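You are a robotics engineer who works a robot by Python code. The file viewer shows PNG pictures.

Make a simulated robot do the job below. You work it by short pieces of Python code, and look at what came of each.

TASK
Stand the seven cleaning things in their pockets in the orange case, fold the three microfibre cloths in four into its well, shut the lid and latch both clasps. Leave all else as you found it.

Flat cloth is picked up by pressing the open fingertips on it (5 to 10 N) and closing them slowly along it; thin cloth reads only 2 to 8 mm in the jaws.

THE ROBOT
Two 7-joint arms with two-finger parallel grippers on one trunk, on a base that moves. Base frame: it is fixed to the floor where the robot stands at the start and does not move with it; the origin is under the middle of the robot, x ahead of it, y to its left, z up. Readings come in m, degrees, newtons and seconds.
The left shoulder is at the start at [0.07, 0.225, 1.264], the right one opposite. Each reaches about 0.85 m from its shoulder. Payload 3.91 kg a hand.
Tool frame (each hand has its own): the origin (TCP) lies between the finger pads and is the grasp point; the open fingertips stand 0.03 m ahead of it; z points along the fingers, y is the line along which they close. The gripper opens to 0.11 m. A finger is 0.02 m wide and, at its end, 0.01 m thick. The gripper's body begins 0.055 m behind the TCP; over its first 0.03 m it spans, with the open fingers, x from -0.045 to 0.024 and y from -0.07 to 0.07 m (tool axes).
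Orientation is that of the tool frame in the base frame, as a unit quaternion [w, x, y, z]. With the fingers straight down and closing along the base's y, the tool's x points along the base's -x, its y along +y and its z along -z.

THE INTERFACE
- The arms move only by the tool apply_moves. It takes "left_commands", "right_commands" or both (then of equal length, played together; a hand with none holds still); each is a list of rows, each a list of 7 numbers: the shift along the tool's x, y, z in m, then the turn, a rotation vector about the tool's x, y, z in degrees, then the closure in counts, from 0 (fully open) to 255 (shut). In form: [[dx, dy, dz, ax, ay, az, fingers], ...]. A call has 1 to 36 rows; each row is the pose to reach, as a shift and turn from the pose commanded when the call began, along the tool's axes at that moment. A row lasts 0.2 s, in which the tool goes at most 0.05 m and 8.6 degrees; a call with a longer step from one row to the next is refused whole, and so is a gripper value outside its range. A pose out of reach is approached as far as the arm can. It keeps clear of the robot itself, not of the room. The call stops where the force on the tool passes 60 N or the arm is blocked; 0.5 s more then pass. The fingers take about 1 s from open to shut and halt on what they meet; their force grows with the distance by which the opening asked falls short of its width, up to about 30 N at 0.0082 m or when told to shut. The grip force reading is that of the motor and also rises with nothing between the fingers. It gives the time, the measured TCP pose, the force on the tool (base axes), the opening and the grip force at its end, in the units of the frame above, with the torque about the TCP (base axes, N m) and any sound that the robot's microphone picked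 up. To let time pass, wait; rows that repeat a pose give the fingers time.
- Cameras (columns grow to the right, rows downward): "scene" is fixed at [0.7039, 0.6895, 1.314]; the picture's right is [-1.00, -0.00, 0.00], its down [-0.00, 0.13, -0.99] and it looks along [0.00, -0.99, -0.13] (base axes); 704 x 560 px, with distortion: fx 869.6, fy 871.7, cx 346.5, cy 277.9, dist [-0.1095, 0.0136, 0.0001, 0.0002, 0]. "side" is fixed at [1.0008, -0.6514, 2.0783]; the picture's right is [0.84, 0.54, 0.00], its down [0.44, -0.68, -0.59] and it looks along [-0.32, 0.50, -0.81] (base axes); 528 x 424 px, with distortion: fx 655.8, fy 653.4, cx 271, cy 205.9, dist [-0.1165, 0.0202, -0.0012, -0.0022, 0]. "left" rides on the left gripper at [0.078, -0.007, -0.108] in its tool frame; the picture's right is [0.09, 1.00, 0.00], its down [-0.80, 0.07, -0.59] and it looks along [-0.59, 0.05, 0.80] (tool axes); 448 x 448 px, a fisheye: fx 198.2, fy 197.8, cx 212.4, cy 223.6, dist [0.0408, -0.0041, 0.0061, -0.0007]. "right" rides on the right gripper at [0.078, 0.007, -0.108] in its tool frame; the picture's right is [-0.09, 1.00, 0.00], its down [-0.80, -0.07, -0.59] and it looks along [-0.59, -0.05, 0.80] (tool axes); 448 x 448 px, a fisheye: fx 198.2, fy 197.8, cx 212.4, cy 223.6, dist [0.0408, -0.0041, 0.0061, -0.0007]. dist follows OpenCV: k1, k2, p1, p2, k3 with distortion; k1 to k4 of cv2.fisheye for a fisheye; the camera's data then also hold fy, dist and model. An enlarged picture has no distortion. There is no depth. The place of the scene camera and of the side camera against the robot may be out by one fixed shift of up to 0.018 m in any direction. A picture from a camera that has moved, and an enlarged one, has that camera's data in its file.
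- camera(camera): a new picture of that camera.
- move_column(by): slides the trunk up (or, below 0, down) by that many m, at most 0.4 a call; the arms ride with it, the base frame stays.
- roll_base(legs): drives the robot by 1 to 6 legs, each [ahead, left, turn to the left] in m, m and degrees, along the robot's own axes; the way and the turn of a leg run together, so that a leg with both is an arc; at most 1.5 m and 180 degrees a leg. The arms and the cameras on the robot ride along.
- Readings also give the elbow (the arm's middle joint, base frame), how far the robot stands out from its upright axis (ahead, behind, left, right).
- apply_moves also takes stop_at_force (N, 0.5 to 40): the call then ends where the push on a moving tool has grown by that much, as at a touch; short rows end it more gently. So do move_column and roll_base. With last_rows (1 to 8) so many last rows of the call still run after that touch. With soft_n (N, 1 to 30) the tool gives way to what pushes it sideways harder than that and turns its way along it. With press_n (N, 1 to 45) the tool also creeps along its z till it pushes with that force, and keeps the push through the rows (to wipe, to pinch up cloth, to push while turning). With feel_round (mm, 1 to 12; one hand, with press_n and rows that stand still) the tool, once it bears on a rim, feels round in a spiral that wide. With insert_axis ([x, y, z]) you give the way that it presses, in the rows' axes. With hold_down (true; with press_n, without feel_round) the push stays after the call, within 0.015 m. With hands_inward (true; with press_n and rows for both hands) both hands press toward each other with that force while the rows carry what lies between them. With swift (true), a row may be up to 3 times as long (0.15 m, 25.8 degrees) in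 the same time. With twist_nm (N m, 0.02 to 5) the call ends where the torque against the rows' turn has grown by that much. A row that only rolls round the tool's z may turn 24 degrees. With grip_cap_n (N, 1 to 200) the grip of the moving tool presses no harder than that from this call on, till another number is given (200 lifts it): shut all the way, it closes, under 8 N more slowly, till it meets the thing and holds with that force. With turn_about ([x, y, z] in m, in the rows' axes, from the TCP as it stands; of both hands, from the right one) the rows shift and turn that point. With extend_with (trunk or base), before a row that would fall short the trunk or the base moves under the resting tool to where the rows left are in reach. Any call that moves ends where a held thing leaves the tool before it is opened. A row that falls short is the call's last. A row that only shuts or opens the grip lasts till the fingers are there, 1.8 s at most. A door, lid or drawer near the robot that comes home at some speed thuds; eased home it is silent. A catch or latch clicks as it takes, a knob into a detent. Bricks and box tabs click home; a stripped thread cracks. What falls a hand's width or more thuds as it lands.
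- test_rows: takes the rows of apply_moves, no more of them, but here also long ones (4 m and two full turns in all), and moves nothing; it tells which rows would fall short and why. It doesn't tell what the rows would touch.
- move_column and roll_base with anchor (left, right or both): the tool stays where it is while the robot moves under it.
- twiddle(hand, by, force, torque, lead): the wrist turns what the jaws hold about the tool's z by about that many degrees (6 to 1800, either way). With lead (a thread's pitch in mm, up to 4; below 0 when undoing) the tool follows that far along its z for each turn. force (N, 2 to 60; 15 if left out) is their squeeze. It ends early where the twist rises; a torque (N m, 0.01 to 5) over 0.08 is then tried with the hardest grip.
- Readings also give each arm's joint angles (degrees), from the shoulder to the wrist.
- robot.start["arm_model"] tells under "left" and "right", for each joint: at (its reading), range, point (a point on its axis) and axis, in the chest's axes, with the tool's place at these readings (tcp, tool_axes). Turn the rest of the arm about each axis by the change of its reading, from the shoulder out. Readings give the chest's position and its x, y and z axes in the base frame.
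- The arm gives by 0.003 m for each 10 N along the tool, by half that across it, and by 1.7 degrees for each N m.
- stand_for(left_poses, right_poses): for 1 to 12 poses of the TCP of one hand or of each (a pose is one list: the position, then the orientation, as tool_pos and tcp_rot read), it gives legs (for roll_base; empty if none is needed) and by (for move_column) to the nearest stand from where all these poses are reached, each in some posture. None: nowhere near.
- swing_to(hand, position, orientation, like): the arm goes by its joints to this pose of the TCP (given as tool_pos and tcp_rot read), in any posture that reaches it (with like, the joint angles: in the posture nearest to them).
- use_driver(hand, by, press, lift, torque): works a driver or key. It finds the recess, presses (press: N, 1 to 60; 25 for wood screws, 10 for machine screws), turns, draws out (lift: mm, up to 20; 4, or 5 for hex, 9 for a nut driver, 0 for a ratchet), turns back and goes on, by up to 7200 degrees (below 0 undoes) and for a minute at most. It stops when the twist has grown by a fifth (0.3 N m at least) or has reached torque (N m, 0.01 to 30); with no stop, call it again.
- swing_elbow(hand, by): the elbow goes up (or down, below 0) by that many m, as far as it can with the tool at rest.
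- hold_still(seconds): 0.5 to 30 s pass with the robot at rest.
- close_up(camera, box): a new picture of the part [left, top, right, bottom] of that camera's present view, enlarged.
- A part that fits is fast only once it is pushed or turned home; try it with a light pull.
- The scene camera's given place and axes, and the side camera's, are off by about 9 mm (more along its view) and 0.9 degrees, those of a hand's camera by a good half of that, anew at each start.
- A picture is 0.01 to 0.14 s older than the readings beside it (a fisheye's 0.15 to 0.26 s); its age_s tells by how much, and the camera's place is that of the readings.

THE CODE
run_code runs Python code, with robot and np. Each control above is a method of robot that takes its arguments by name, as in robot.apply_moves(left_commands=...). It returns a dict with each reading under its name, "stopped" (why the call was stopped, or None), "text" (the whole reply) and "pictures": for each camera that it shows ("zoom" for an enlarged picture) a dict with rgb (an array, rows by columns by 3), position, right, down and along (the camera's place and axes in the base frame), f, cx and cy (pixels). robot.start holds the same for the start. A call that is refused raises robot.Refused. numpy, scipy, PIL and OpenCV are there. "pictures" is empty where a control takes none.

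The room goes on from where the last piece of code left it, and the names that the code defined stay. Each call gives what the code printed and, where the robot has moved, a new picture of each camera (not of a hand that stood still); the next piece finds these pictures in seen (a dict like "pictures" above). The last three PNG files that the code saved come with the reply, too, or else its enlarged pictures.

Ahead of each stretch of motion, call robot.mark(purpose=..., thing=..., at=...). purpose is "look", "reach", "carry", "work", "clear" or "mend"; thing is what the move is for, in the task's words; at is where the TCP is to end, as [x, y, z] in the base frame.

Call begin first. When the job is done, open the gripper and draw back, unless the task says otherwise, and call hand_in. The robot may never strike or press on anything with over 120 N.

Request:
begin()

```text
The code runs in /workdir/runs/start0.
clock: 0.0
left_tool_pos: [0.5368, 0.117, 1.3106]
left_tcp_rot: [0.0, 0.0, 1.0, 0.0]
left_wrist_force: [0.0, 0.0, 0.0]
left_torque: [0.0, 0.0, 0.0]
left_width: 0.1099
left_grasp_force: 0.0
left_joint angles: [148.5, -1.8, -145.8, 63.8, -84.1, 74.1, 126.9]
left_elbow: [0.24, 0.204, 1.511]
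right_tool_pos: [0.4631, -0.2937, 1.2493]
right_tcp_rot: [-0.001, 0.0, 1.0, 0.001]
right_wrist_force: [0.0, 0.0, 0.0]
right_torque: [0.0, 0.0, 0.0]
right_width: 0.1099
right_grasp_force: 0.0
right_joint angles: [-19.5, 146.2, 32.8, 96.9, -81.5, 51.1, 127.7]
right_elbow: [0.171, -0.383, 1.499]
trunk travel left (down, up): [-0.759, 0.181]
robot x, y, heading: [-0.0021, -0.0012, -0.1]
stands out: [0.59, 0.26, 0.29, 0.46]
chest position: [0.005, -0.0013, 1.2637]
chest axes: [[1.0, 0.0, -0.004], [0.0, 1.0, 0.001], [0.004, -0.001, 1.0]]
at 0 s; pictures: scene, right, left, side
```

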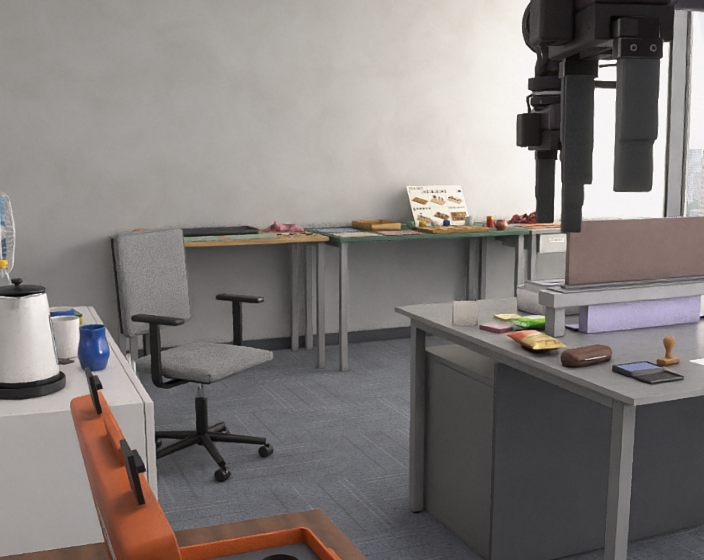

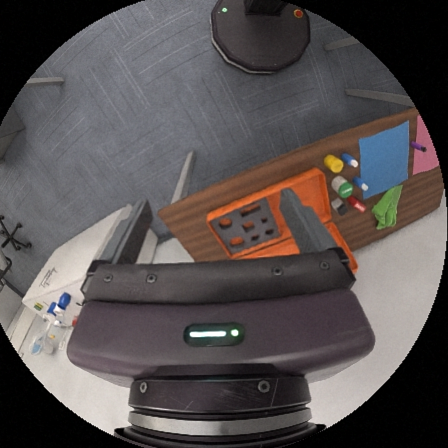

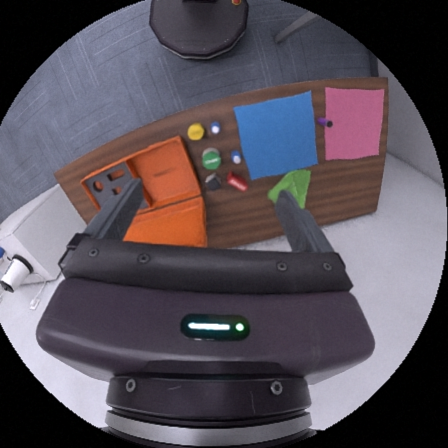

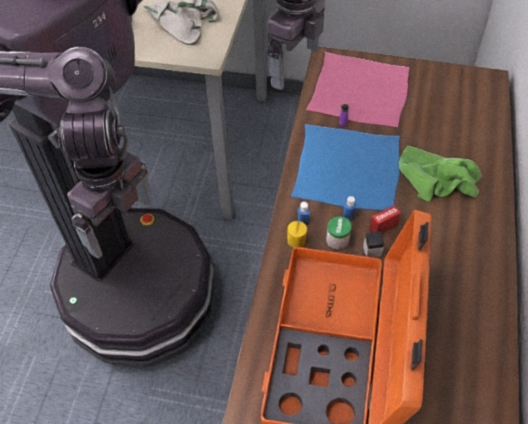

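```python
import json
print(robot.start.keys())
for k,v in robot.start['pictures'].items():
    print(k,{a:(b if a!='rgb' else b.shape) for a,b in v.items()})
print(robot.start['arm_model'])
from PIL import Image
def save(p,n):
    Image.fromarray(p['rgb']).save(n)
a=robot.close_up(camera='side',box=[250,170,450,330]); save(a['pictures']['zoom'],'a.png')
print({a:(b if a!='rgb' else b.shape) for a,b in a['pictures']['zoom'].items()})
a=robot.close_up(camera='side',box=[240,260,440,424]); save(a['pictures']['zoom'],'b.png')
a=robot.close_up(camera='side',box=[280,40,500,220]); save(a['pictures']['zoom'],'c.png')
```

```text
dict_keys(['stopped', 'text', 'clock', 'left_tool_pos', 'left_tcp_rot', 'left_wrist_force', 'left_torque', 'left_width', 'left_grasp_force', 'left_joint angles', 'left_elbow', 'right_tool_pos', 'right_tcp_rot', 'right_wrist_force', 'right_torque', 'right_width', 'right_grasp_force', 'right_joint angles', 'right_elbow', 'trunk travel left (down, up)', 'robot x, y, heading', 'stands out', 'chest position', 'chest axes', 'pictures', 'arm_model'])
scene {'position': array([0.7039, 0.6895, 1.314 ]), 'right': array([-1.e+00, -5.e-04,  0.e+00]), 'down': array([-1.000e-04,  1.338e-01, -9.910e-01]), 'along': array([ 5.000e-04, -9.910e-01, -1.338e-01]), 'f': 869.6, 'cx': 346.5, 'cy': 277.9, 'fy': 871.7, 'dist': array([-1.095e-01,  1.360e-02,  1.000e-04,  2.000e-04,  0.000e+00]), 'model': 'radial', 'age_s': 0.059, 'rgb': (560, 704, 3)}
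right {'position': array([ 0.3862, -0.2876,  1.3582]), 'right': array([8.860e-02, 9.961e-01, 7.000e-04]), 'down': array([ 0.8017, -0.0717,  0.5935]), 'along': array([ 0.5911, -0.0521, -0.8049]), 'f': 198.2, 'cx': 212.4, 'cy': 223.6, 'fy': 197.8, 'dist': array([ 0.0408, -0.0041,  0.0061, -0.0007]), 'model': 'fisheye', 'age_s': 0.193, 'rgb': (448, 448, 3)}
left {'position': array([0.4585, 0.1108, 1.4189]), 'right': array([-8.690e-02,  9.963e-01, -7.000e-04]), 'down': array([0.8004, 0.0703, 0.5954]), 'along': array([ 0.5932,  0.0513, -0.8035]), 'f': 198.2, 'cx': 212.4, 'cy': 223.6, 'fy': 197.8, 'dist': array([ 0.0408, -0.0041,  0.0061, -0.0007]), 'model': 'fisheye', 'age_s': 0.19, 'rgb': (448, 448, 3)}
side {'position': array([ 1.0008, -0.6514,  2.0783]), 'right': array([0.8396, 0.5432, 0.    ]), 'down': array([ 0.4374, -0.6761, -0.593 ]), 'along': array([-0.3221,  0.4979, -0.8052]), 'f': 655.8, 'cx': 271.0, 'cy': 205.9, 'fy': 653.4, 'dist': array([-0.1165,  0.0202, -0.0012, -0.0022,  0.    ]), 'model': 'radial', 'age_s': 0.103, 'rgb': (424, 528, 3)}
{'left': {'at': [148.53, -1.83, -145.81, 63.76, -84.06, 74.13, 126.89], 'range': [[-66.0, 170.0], [-23.0, 147.0], [-147.0, 147.0], [2.0, 144.0], [-84.0, 84.0], [-115.0, 115.0], [-172.0, 172.0]], 'point': [[0.065, 0.1563, 0.0003], [0.065, 0.2263, 0.0002], [0.1116, 0.2235, 0.0771], [0.2344, 0.2057, 0.2477], [0.4813, 0.0625, 0.2613], [0.5248, 0.1202, 0.241], [0.5252, 0.12, 0.186]], 'axis': [[0.0, -1.0, 0.001], [-0.855, 0.0005, 0.5186], [-0.5183, 0.0311, -0.8546], [0.4943, 0.8264, -0.2697], [-0.1563, -0.2207, -0.9627], [-0.7995, 0.6007, -0.0079], [-0.0082, 0.0022, 1.0]], 'slides': [False, False, False, False, False, False, False], 'tcp': [0.5263, 0.1197, 0.051], 'tool_axes': [[-1.0, 0.0004, -0.0082], [0.0005, 1.0, -0.0022], [0.0082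, -0.0022, -1.0]]}, 'right': {'at': [-19.52, 146.25, 32.79, 96.88, -81.5, 51.06, 127.7], 'range': [[-66.0, 170.0], [-23.0, 147.0], [-147.0, 147.0], [2.0, 144.0], [-84.0, 84.0], [-115.0, 115.0], [-172.0, 172.0]], 'point': [[0.065, -0.1537, 0.0006], [0.065, -0.2237, 0.0007], [0.0897, -0.2736, 0.0714], [0.1652, -0.3811, 0.2364], [0.4161, -0.2447, 0.2269], [0.452, -0.2909, 0.18], [0.4523, -0.2909, 0.125]], 'axis': [[0.0, -1.0, 0.001], [-0.9439, 0.0003, 0.3303], [0.2746, -0.5548, 0.7854], [-0.3569, 0.6996, 0.619], [0.3796, -0.4969, 0.7804], [0.7914, 0.6113, 0.0043], [0.0059, -0.0007, -1.0]], 'slides': [False, False, False, False, False, False, False], 'tcp': [0.4531, -0.291, -0.01], 'tool_axes': [[-1.0, 0.0003, -0.0059], [0.0003, 1.0, -0.0007], [0.0059, -0.0007, -1.0]]}}
{'position': array([ 1.0008, -0.6514,  2.0783]), 'right': array([0.8396, 0.5432, 0.    ]), 'down': array([ 0.4374, -0.6761, -0.593 ]), 'along': array([-0.3221,  0.4979, -0.8052]), 'f': 1707.0, 'cx': 54.6, 'cy': 95.0, 'age_s': 0.103, 'rgb': (425, 528, 3)}
at 0 s; pictures: a.png, b.png, c.png
```

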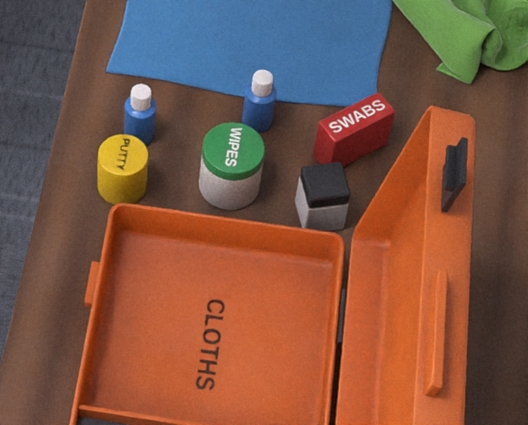

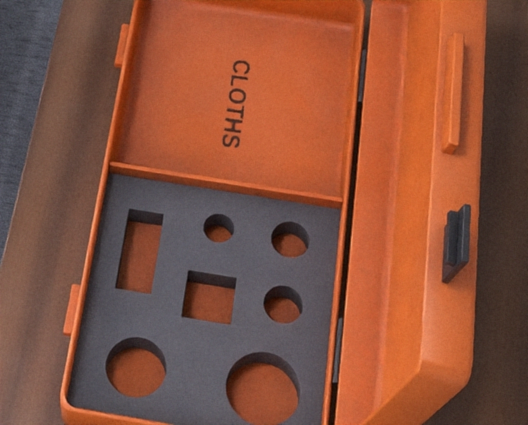

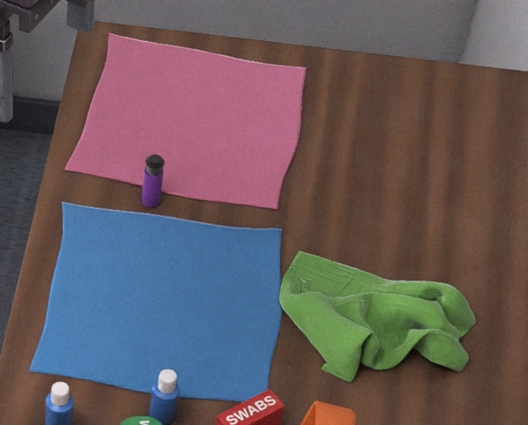

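```python
import cv2
from scipy.spatial.transform import Rotation as Rot
np.set_printoptions(precision=4,suppress=True,linewidth=150)
def ray(p,u,v):
    fx=p['f']; fy=p.get('fy',fx)
    K=np.array([[fx,0,p['cx']],[0,fy,p['cy']],[0,0,1.]])
    pt=np.array([[[u,v]]],float)
    m=p.get('model')
    if m=='fisheye':
        xd=(u-p['cx'])/fx; yd=(v-p['cy'])/fy; rd=np.hypot(xd,yd); k=p['dist']; th=rd
        for i in range(30):
            th-= (th*(1+k[0]*th**2+k[1]*th**4+k[2]*th**6+k[3]*th**8)-rd)/(1+3*k[0]*th**2+5*k[1]*th**4+7*k[2]*th**6+9*k[3]*th**8)
        s=np.sin(th)/max(rd,1e-9)
        c=np.array([xd*s,yd*s,np.cos(th)])
    elif m=='radial':
        x,y=cv2.undistortPoints(pt,K,np.array(p['dist']))[0,0]; c=np.array([x,y,1])
    else:
        c=np.array([(u-p['cx'])/fx,(v-p['cy'])/fy,1])
    d=c[0]*np.array(p['right'])+c[1]*np.array(p['down'])+c[2]*np.array(p['along'])
    return np.array(p['position']),d/np.linalg.norm(d)
def onz(p,u,v,z):
    o,d=ray(p,u,v); return o+d*(z-o[2])/d[2]
def proj(p,X):
    X=np.atleast_2d(X)-np.array(p['position'])
    c=np.stack([X@p['right'],X@p['down'],X@p['along']],1)
    fx=p['f']; fy=p.get('fy',fx); m=p.get('model')
    if m=='fisheye':
        r=np.hypot(c[:,0],c[:,1]); th=np.arctan2(r,c[:,2]); k=p['dist']
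        rd=th*(1+k[0]*th**2+k[1]*th**4+k[2]*th**6+k[3]*th**8)
        x=c[:,0]/np.maximum(r,1e-9)*rd; y=c[:,1]/np.maximum(r,1e-9)*rd
    else:
        x=c[:,0]/c[:,2]; y=c[:,1]/c[:,2]
        if m=='radial':
            k1,k2,p1,p2,k3=p['dist']; r2=x*x+y*y; s=1+k1*r2+k2*r2**2+k3*r2**3
            x,y=x*s+2*p1*x*y+p2*(r2+2*x*x), y*s+p1*(r2+2*y*y)+2*p2*x*y
    return np.stack([x*fx+p['cx'],y*fy+p['cy']],1)
def tri(obs):
    A=np.zeros((3,3));b=np.zeros(3);R=[]
    for p,u,v in obs:
        o,d=ray(p,u,v);M=np.eye(3)-np.outer(d,d);A+=M;b+=M@o;R.append((o,M))
    X=np.linalg.solve(A,b)
    return X,[float(np.linalg.norm(M@(X-o))) for o,M in R]
def zoom(cam,box,name=None,scale=1):
    p=robot.close_up(camera=cam,box=box)['pictures']['zoom']
    if name:
        im=Image.fromarray(p['rgb'])
        if scale!=1: im=im.resize((im.width*scale,im.height*scale),Image.BICUBIC)
        im.save(name)
    return p
S0=robot.start['pictures']
zl1=zoom('left',[170,105,270,205],'a.png',2)
zl2=zoom('left',[220,70,400,250],'b.png',2)
zr1=zoom('right',[195,160,345,310],'c.png',2)
for p in (zl1,zl2,zr1): print({a:(b if a!='rgb' else b.shape) for a,b in p.items()})
```

```text
{'position': array([0.4585, 0.1108, 1.4189]), 'right': array([-0.0869,  0.9963, -0.0007]), 'down': array([0.8004, 0.0703, 0.5954]), 'along': array([ 0.5932,  0.0513, -0.8035]), 'f': 750.1, 'cx': 189.4, 'cy': 518.4, 'age_s': 0.19, 'rgb': (448, 448, 3)}
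{'position': array([0.4585, 0.1108, 1.4189]), 'right': array([-0.0869,  0.9963, -0.0007]), 'down': array([0.8004, 0.0703, 0.5954]), 'along': array([ 0.5932,  0.0513, -0.8035]), 'f': 192.4, 'cx': 35.3, 'cy': 412.3, 'age_s': 0.19, 'rgb': (448, 448, 3)}
{'position': array([ 0.3862, -0.2876,  1.3582]), 'right': array([0.0886, 0.9961, 0.0007]), 'down': array([ 0.8017, -0.0717,  0.5935]), 'along': array([ 0.5911, -0.0521, -0.8049]), 'f': 483.9, 'cx': 46.1, 'cy': 186.3, 'age_s': 0.193, 'rgb': (448, 448, 3)}
at 0 s; pictures: a.png, b.png, c.png
```

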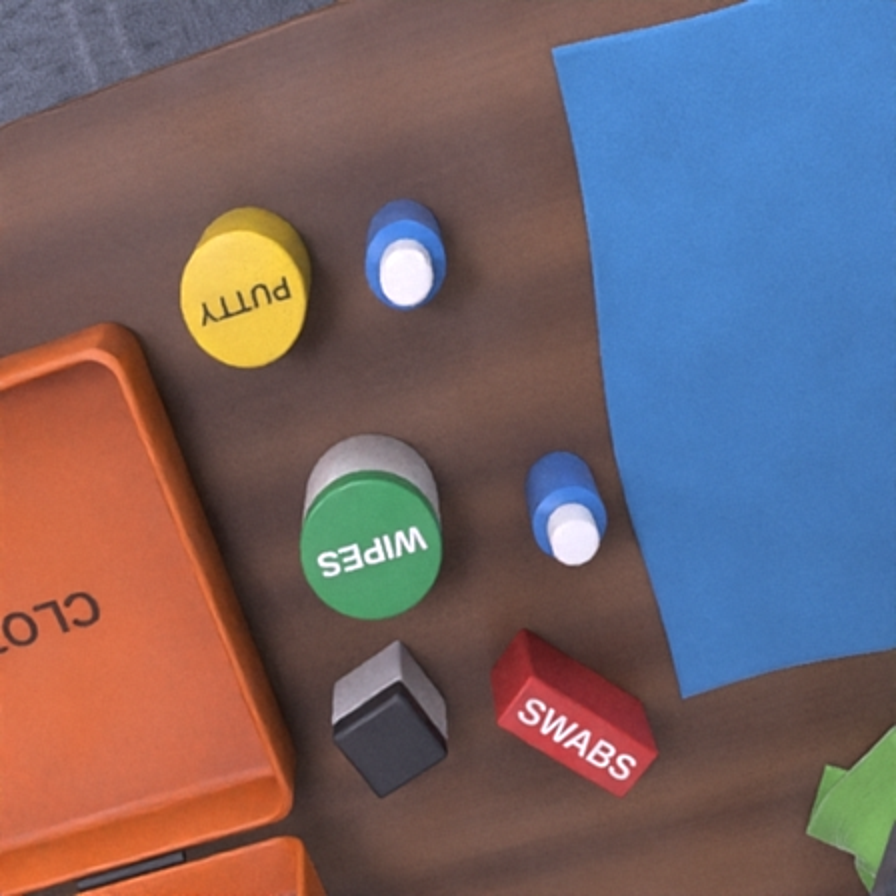

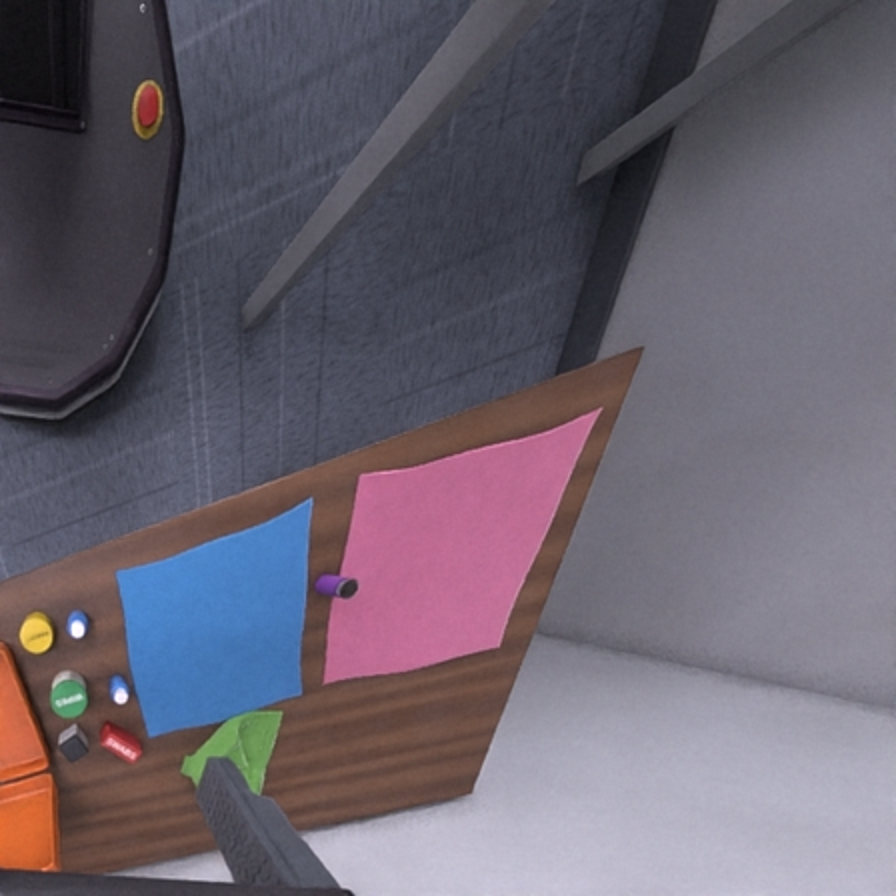

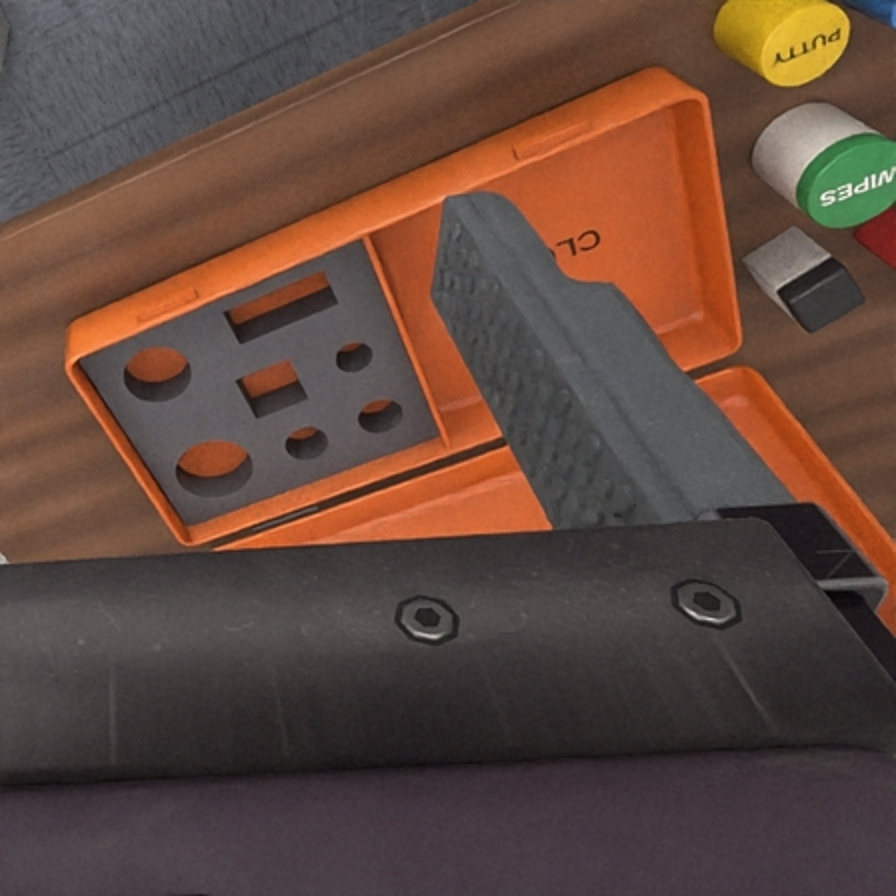

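```python
zs1=zoom('side',[250,170,450,330]); zs2=zoom('side',[240,260,440,424]); zs3=zoom('side',[280,40,500,220])
h=lambda u:(u-0.5)/2
def L(p,u,v): return (p,h(u),h(v))
print('blue corner near-right',tri([L(zl1,553,49),(zs1,107,71)]))
print('blue far-right',tri([L(zl1,683,698),(zs1,376,106)]))
print('blue near-left',tri([L(zl2,312,498),(zs3,62,202)]))
print('blue far-left',tri([L(zl2,301,694),(zs3,282,229)]))
print('pink',tri([L(zl2,359,475),(zs3,65,169)]),tri([L(zl2,324,683),(zs3,278,208)]),tri([L(zl2,602,408),(zs3,109,34)]),tri([L(zl2,500,646),(zs3,306,68)]))
print('table corner',tri([L(zl2,643,347),(zs3,93,22)]))
print('putty',tri([L(zl1,244,298),(zs1,123,154)]),tri([L(zl1,244,298),L(zr1,806,41)]))
print('wipes',tri([L(zl1,371,545),(zs1,233,149)]),tri([L(zl1,371,545),L(zr1,858,178)]))
print('b1',tri([L(zl1,406,278),(zs1,141,92)]))
print('b2',tri([L(zl1,574,539),(zs1,263,77)]))
print('purple',tri([L(zl2,347,588),(zs3,154,161)]))
print('pocket big',tri([L(zr1,214,468),(zs2,262,389)]))
print('pocket 2',tri([L(zr1,157,373),(zs2,135,367)]))
print('pocket small',tri([L(zr1,353,357),(zs2,218,228)]))
```

```text
blue corner near-right (array([0.5005, 0.1837, 0.7922]), [0.01603980224297306, 0.01603980224297296])
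blue far-right (array([0.7359, 0.2835, 0.7868]), [0.015831840787530787, 0.015831840787530648])
blue near-left (array([0.3992, 0.4227, 0.7789]), [0.01448036833708904, 0.014480368337088963])
blue far-left (array([0.6391, 0.5266, 0.7713]), [0.014288103333288445, 0.014288103333288511])
pink (array([0.3722, 0.4741, 0.7742]), [0.014892889064502009, 0.014892889064501853]) (array([0.6191, 0.5602, 0.7653]), [0.01375218789528288, 0.01375218789528301]) (array([0.2678, 0.7826, 0.7106]), [0.009785236198946133, 0.009785236198946008]) (array([0.5373, 0.8266, 0.7459]), [0.009122840817128428, 0.009122840817128414])
table corner (array([0.1947, 0.8608, 0.6387]), [0.016449176343018842, 0.016449176343018686])
putty (array([0.5797, 0.0816, 0.8414]), [0.015483605157892025, 0.015483605157891963]) (array([0.5726, 0.071 , 0.8475]), [0.006572278110920173, 0.006572278110920188])
wipes (array([0.6609, 0.1343, 0.8446]), [0.015409567843477344, 0.01540956784347719]) (array([0.6523, 0.1222, 0.8534]), [0.00627383285413398, 0.006273832854134044])
b1 (array([0.5648, 0.1371, 0.8578]), [0.014708126683211923, 0.01470812668321192])
b2 (array([0.6484, 0.2109, 0.853 ]), [0.015157209406014503, 0.01515720940601471])
purple (array([0.4846, 0.4851, 0.8351]), [0.01400239048183404, 0.014002390481834269])
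pocket big (array([ 0.8822, -0.2312,  0.8195]), [0.009391145127513519, 0.009391145127513583])
pocket 2 (array([ 0.7903, -0.2695,  0.8192]), [0.0093732375830945, 0.009373237583094267])
pocket small (array([ 0.788 , -0.1349,  0.8192]), [0.009007911587644035, 0.00900791158764389])
at 0 s; pictures: 008_zoom.png, 009_zoom.png, 010_zoom.png
```

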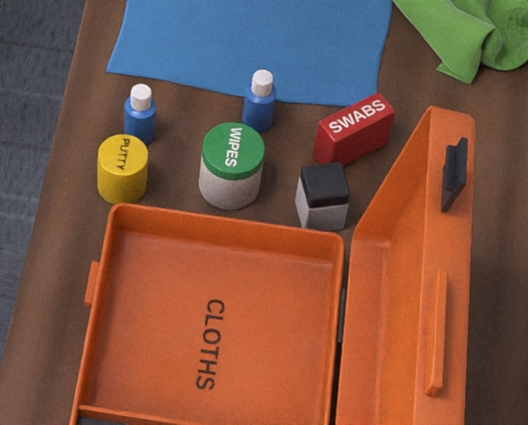

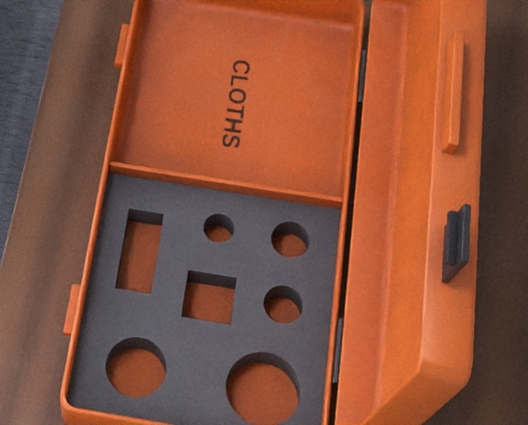

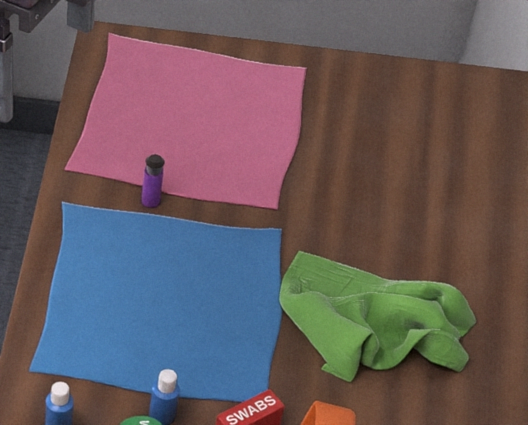

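```python
print('leg',onz(S0['side'],226,218,0),onz(S0['side'],262,99,0), onz(S0['left'],277,40,0))
print('base btn',tri([(S0['side'],147,218),(S0['left'],236,2),(S0['right'],298,14)]))
a=zoom('side',[0,0,330,260],'a.png',2)
b=zoom('side',[380,130,500,226],'b.png',2)
c=zoom('scene',[40,350,340,560],'c.png',1)
```

```text
leg [0.0545 0.4896 0.    ] [-0.1892  1.114   0.    ] [0.012  0.4854 0.    ]
base btn (array([-0.0605,  0.1838,  0.2759]), [0.01822989426314379, 0.016364350606439898, 0.008025425650777565])
at 0 s; pictures: a.png, b.png, c.png
```

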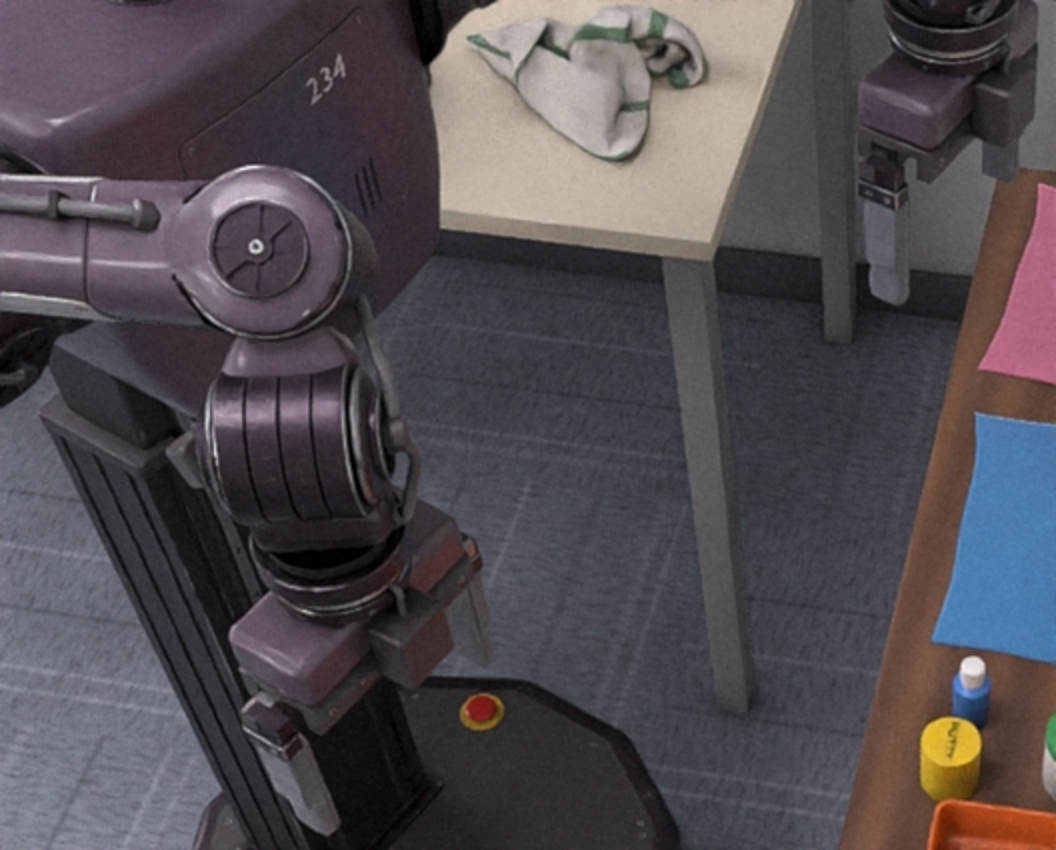

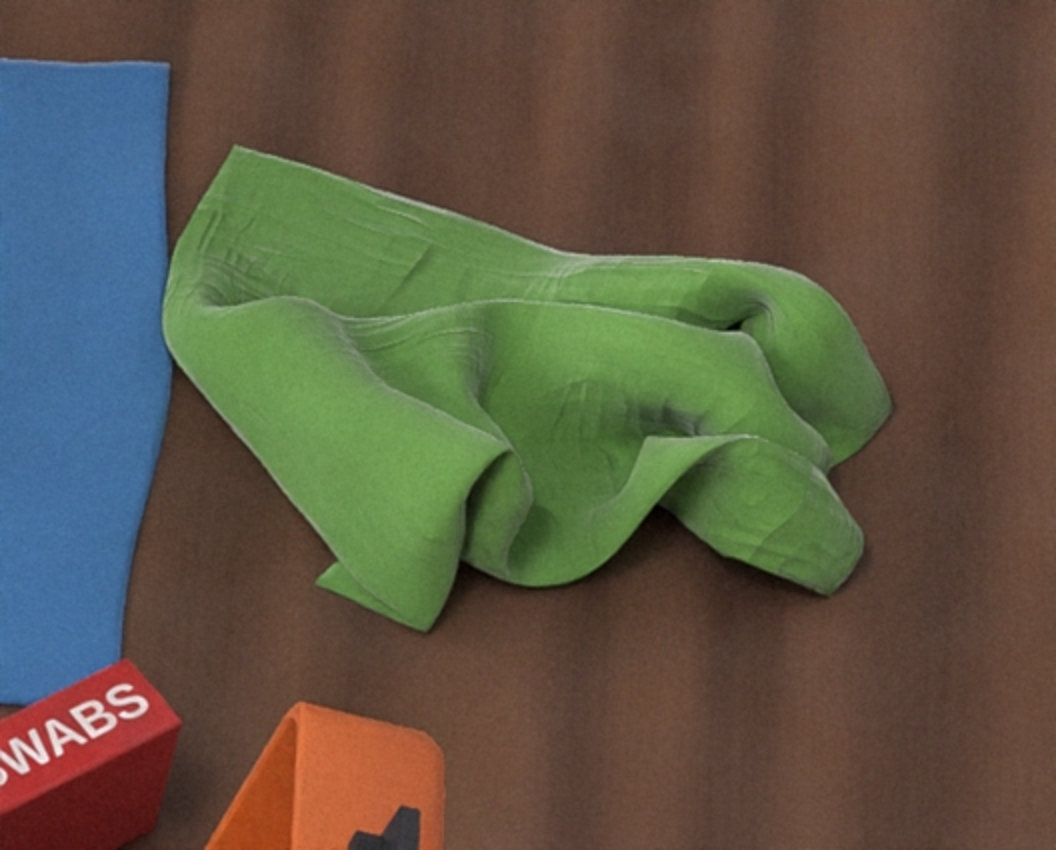

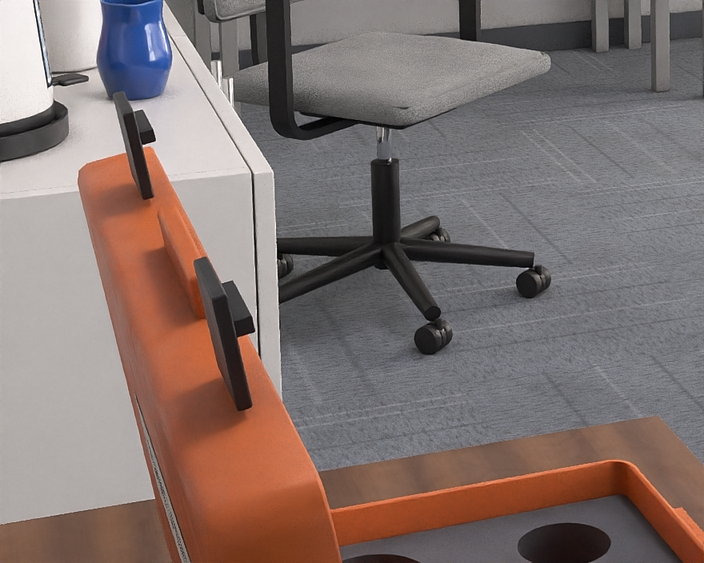

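```python
from PIL import ImageDraw
def q2R(q): return Rot.from_quat([q[1],q[2],q[3],q[0]]).as_matrix()
def R2q(R):
    q=Rot.from_matrix(R).as_quat(); return [q[3],q[0],q[1],q[2]]
st=robot.start
def fingerpts(s,hand,w=None):
    p=np.array(s[hand+'_tool_pos']);R=q2R(s[hand+'_tcp_rot']); w=(s[hand+'_width'] if w is None else w)/2
    P=[]
    for sg in(-1,1):
        for x,y in((-.01,w),(.01,w),(.01,w+.01),(-.01,w+.01)):
            P.append(p+R@np.array([x,sg*y,0.03]))
    return np.array(P)
def overlay(p,polys,name,scale=2,col=(255,255,0),pts=None):
    im=Image.fromarray(p['rgb']).resize((p['rgb'].shape[1]*scale,p['rgb'].shape[0]*scale),Image.BICUBIC);d=ImageDraw.Draw(im)
    for P in polys:
        uv=(proj(p,P)+0.5)*scale-0.5
        d.line([tuple(x) for x in uv]+[tuple(uv[0])],fill=col,width=1)
    if pts is not None:
        for u,v in (proj(p,pts)+0.5)*scale-0.5:
            d.line([(u-5,v),(u+5,v)],fill=(0,255,255));d.line([(u,v-5),(u,v+5)],fill=(0,255,255))
    if name: im.save(name)
    return im
ims=[]
for hand in('left','right'):
    F=fingerpts(st,hand)
    for k in(0,4):
        u,v=proj(S0[hand],F[k:k+4].mean(0))[0]
        p=zoom(hand,[u-38,v-30,u+38,v+46]); ims.append(overlay(p,[F[k:k+4]],None,1))
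def sheet(ims,name,cols=2):
    w=max(i.width for i in ims);hh=max(i.height for i in ims);rows=(len(ims)+cols-1)//cols
    S=Image.new('RGB',(w*cols,hh*rows))
    for i,m in enumerate(ims): S.paste(m,((i%cols)*w,(i//cols)*hh))
    S.save(name)
sheet(ims,'a.png')
F=np.vstack([fingerpts(st,'left'),fingerpts(st,'right')])
zc1=zoom('scene',[490,90,690,250]); overlay(zc1,[F[i:i+4] for i in(0,4,8,12)],'b.png',2)
zs4=zoom('side',[70,180,170,260]); zs5=zoom('side',[250,20,350,100])
sheet([overlay(z,[F[i:i+4] for i in(0,4,8,12)],None,1) for z in(zs4,zs5)],'c.png')
```

```text
at 0 s; pictures: a.png, b.png, c.png
```

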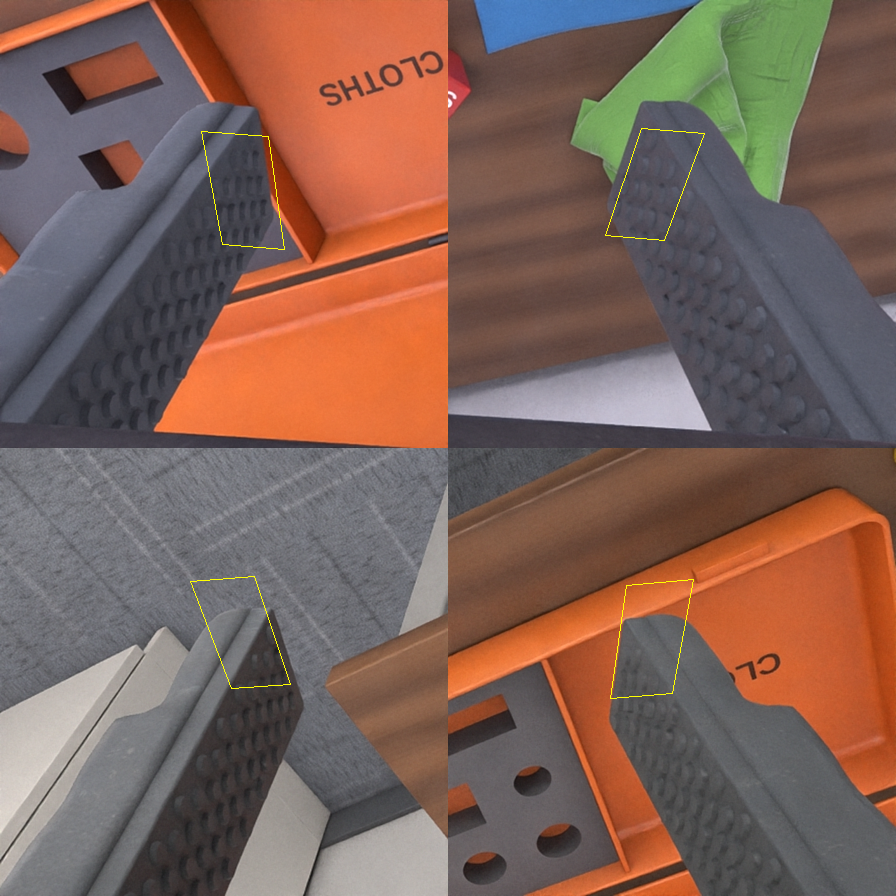

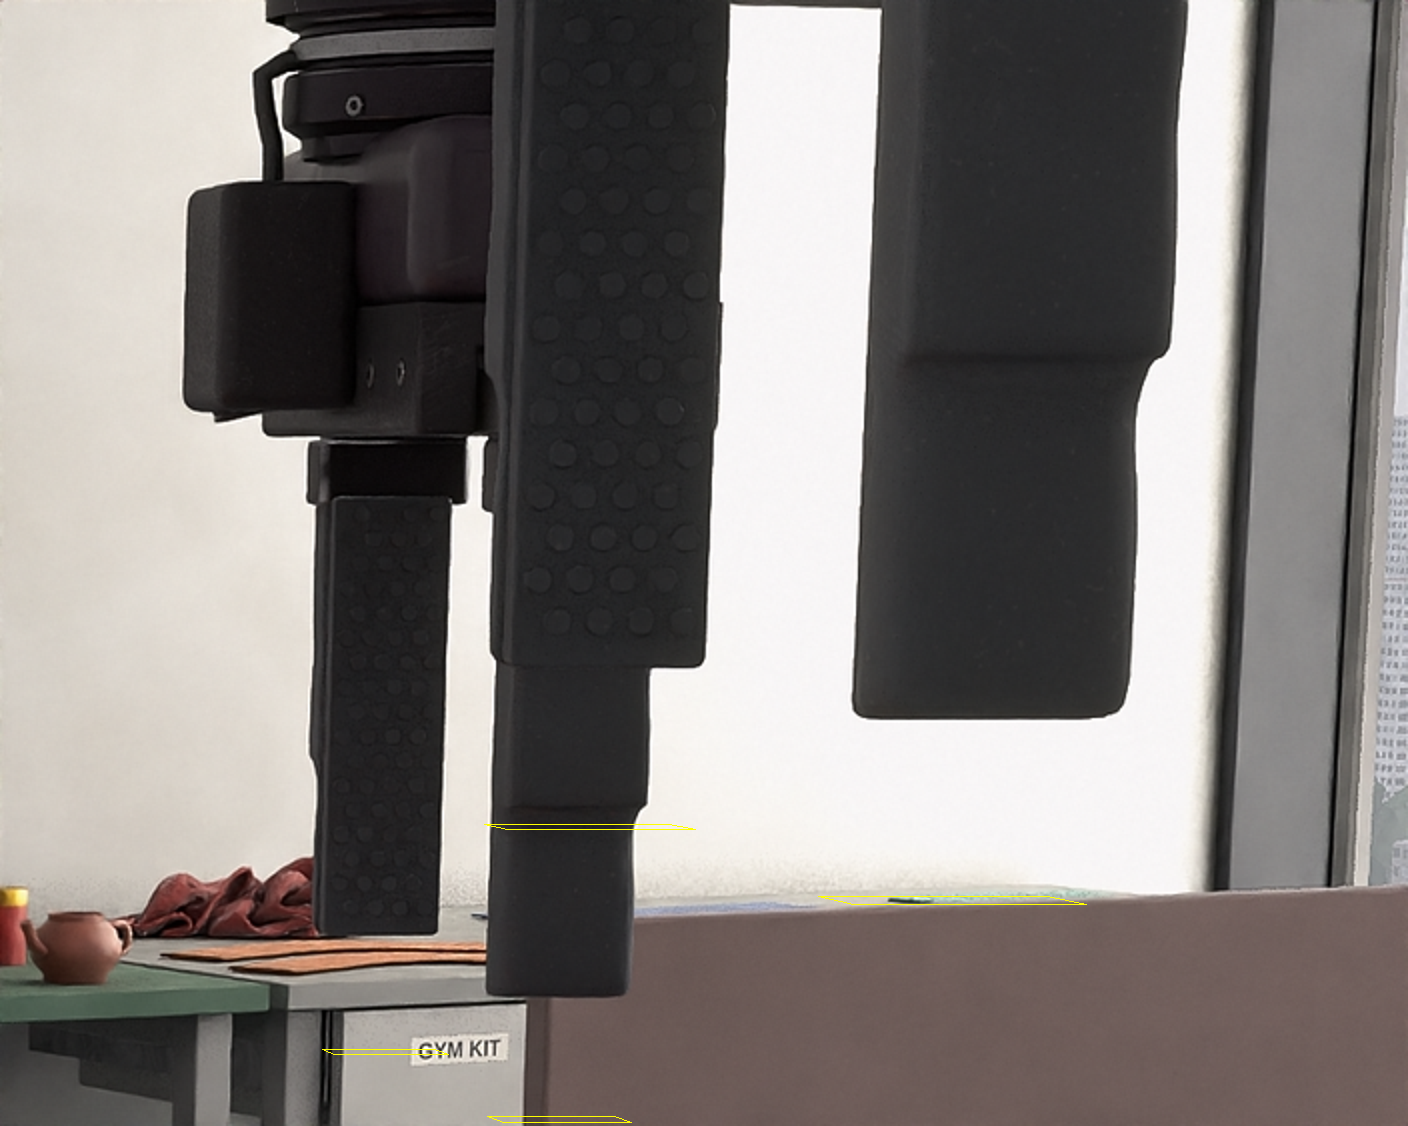

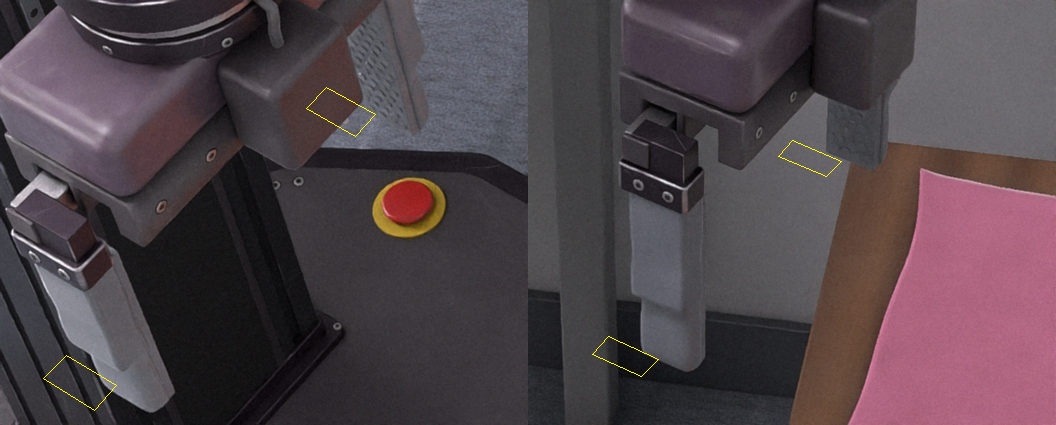

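```python
from scipy.optimize import least_squares
CAL={k:np.zeros(6) for k in('left','right','side','scene')}
def tag(p,cam):
    p=dict(p);p['cam']=cam;return p
def cor(p,cal=None):
    c=(cal or CAL)[p['cam']]
    R=np.stack([p['right'],p['down'],p['along']],1)
    U,_,Vt=np.linalg.svd(R);R=U@Vt
    R2=R@Rot.from_rotvec(c[3:]).as_matrix()
    q=dict(p);q['position']=np.array(p['position'])+R@c[:3];q['right'],q['down'],q['along']=R2.T
    return q
_z=zoom
def zoom(cam,box,name=None,scale=1): return tag(_z(cam,[float(b) for b in box],name,scale),cam)
zl1,zl2=tag(zl1,'left'),tag(zl2,'left');zr1=tag(zr1,'right')
zs1,zs2,zs3,zs4,zs5=[tag(z,'side') for z in(zs1,zs2,zs3,zs4,zs5)];zc1=tag(zc1,'scene')
S0={k:tag(v,k) for k,v in S0.items()}
zf={}
for hand in('left','right'):
    F=fingerpts(st,hand)
    for k in(0,4):
        u,v=proj(S0[hand],F[k:k+4].mean(0))[0]
        zf[hand,k]=zoom(hand,[u-38,v-30,u+38,v+46])
zr2=zoom('right',[315,115,425,225],'a.png',2)
zr3=zoom('right',[200,185,285,270],'b.png',2)
zs6=zoom('side',[255,320,385,424],'c.png',2)
```

```text
at 0 s; pictures: a.png, b.png, c.png
```

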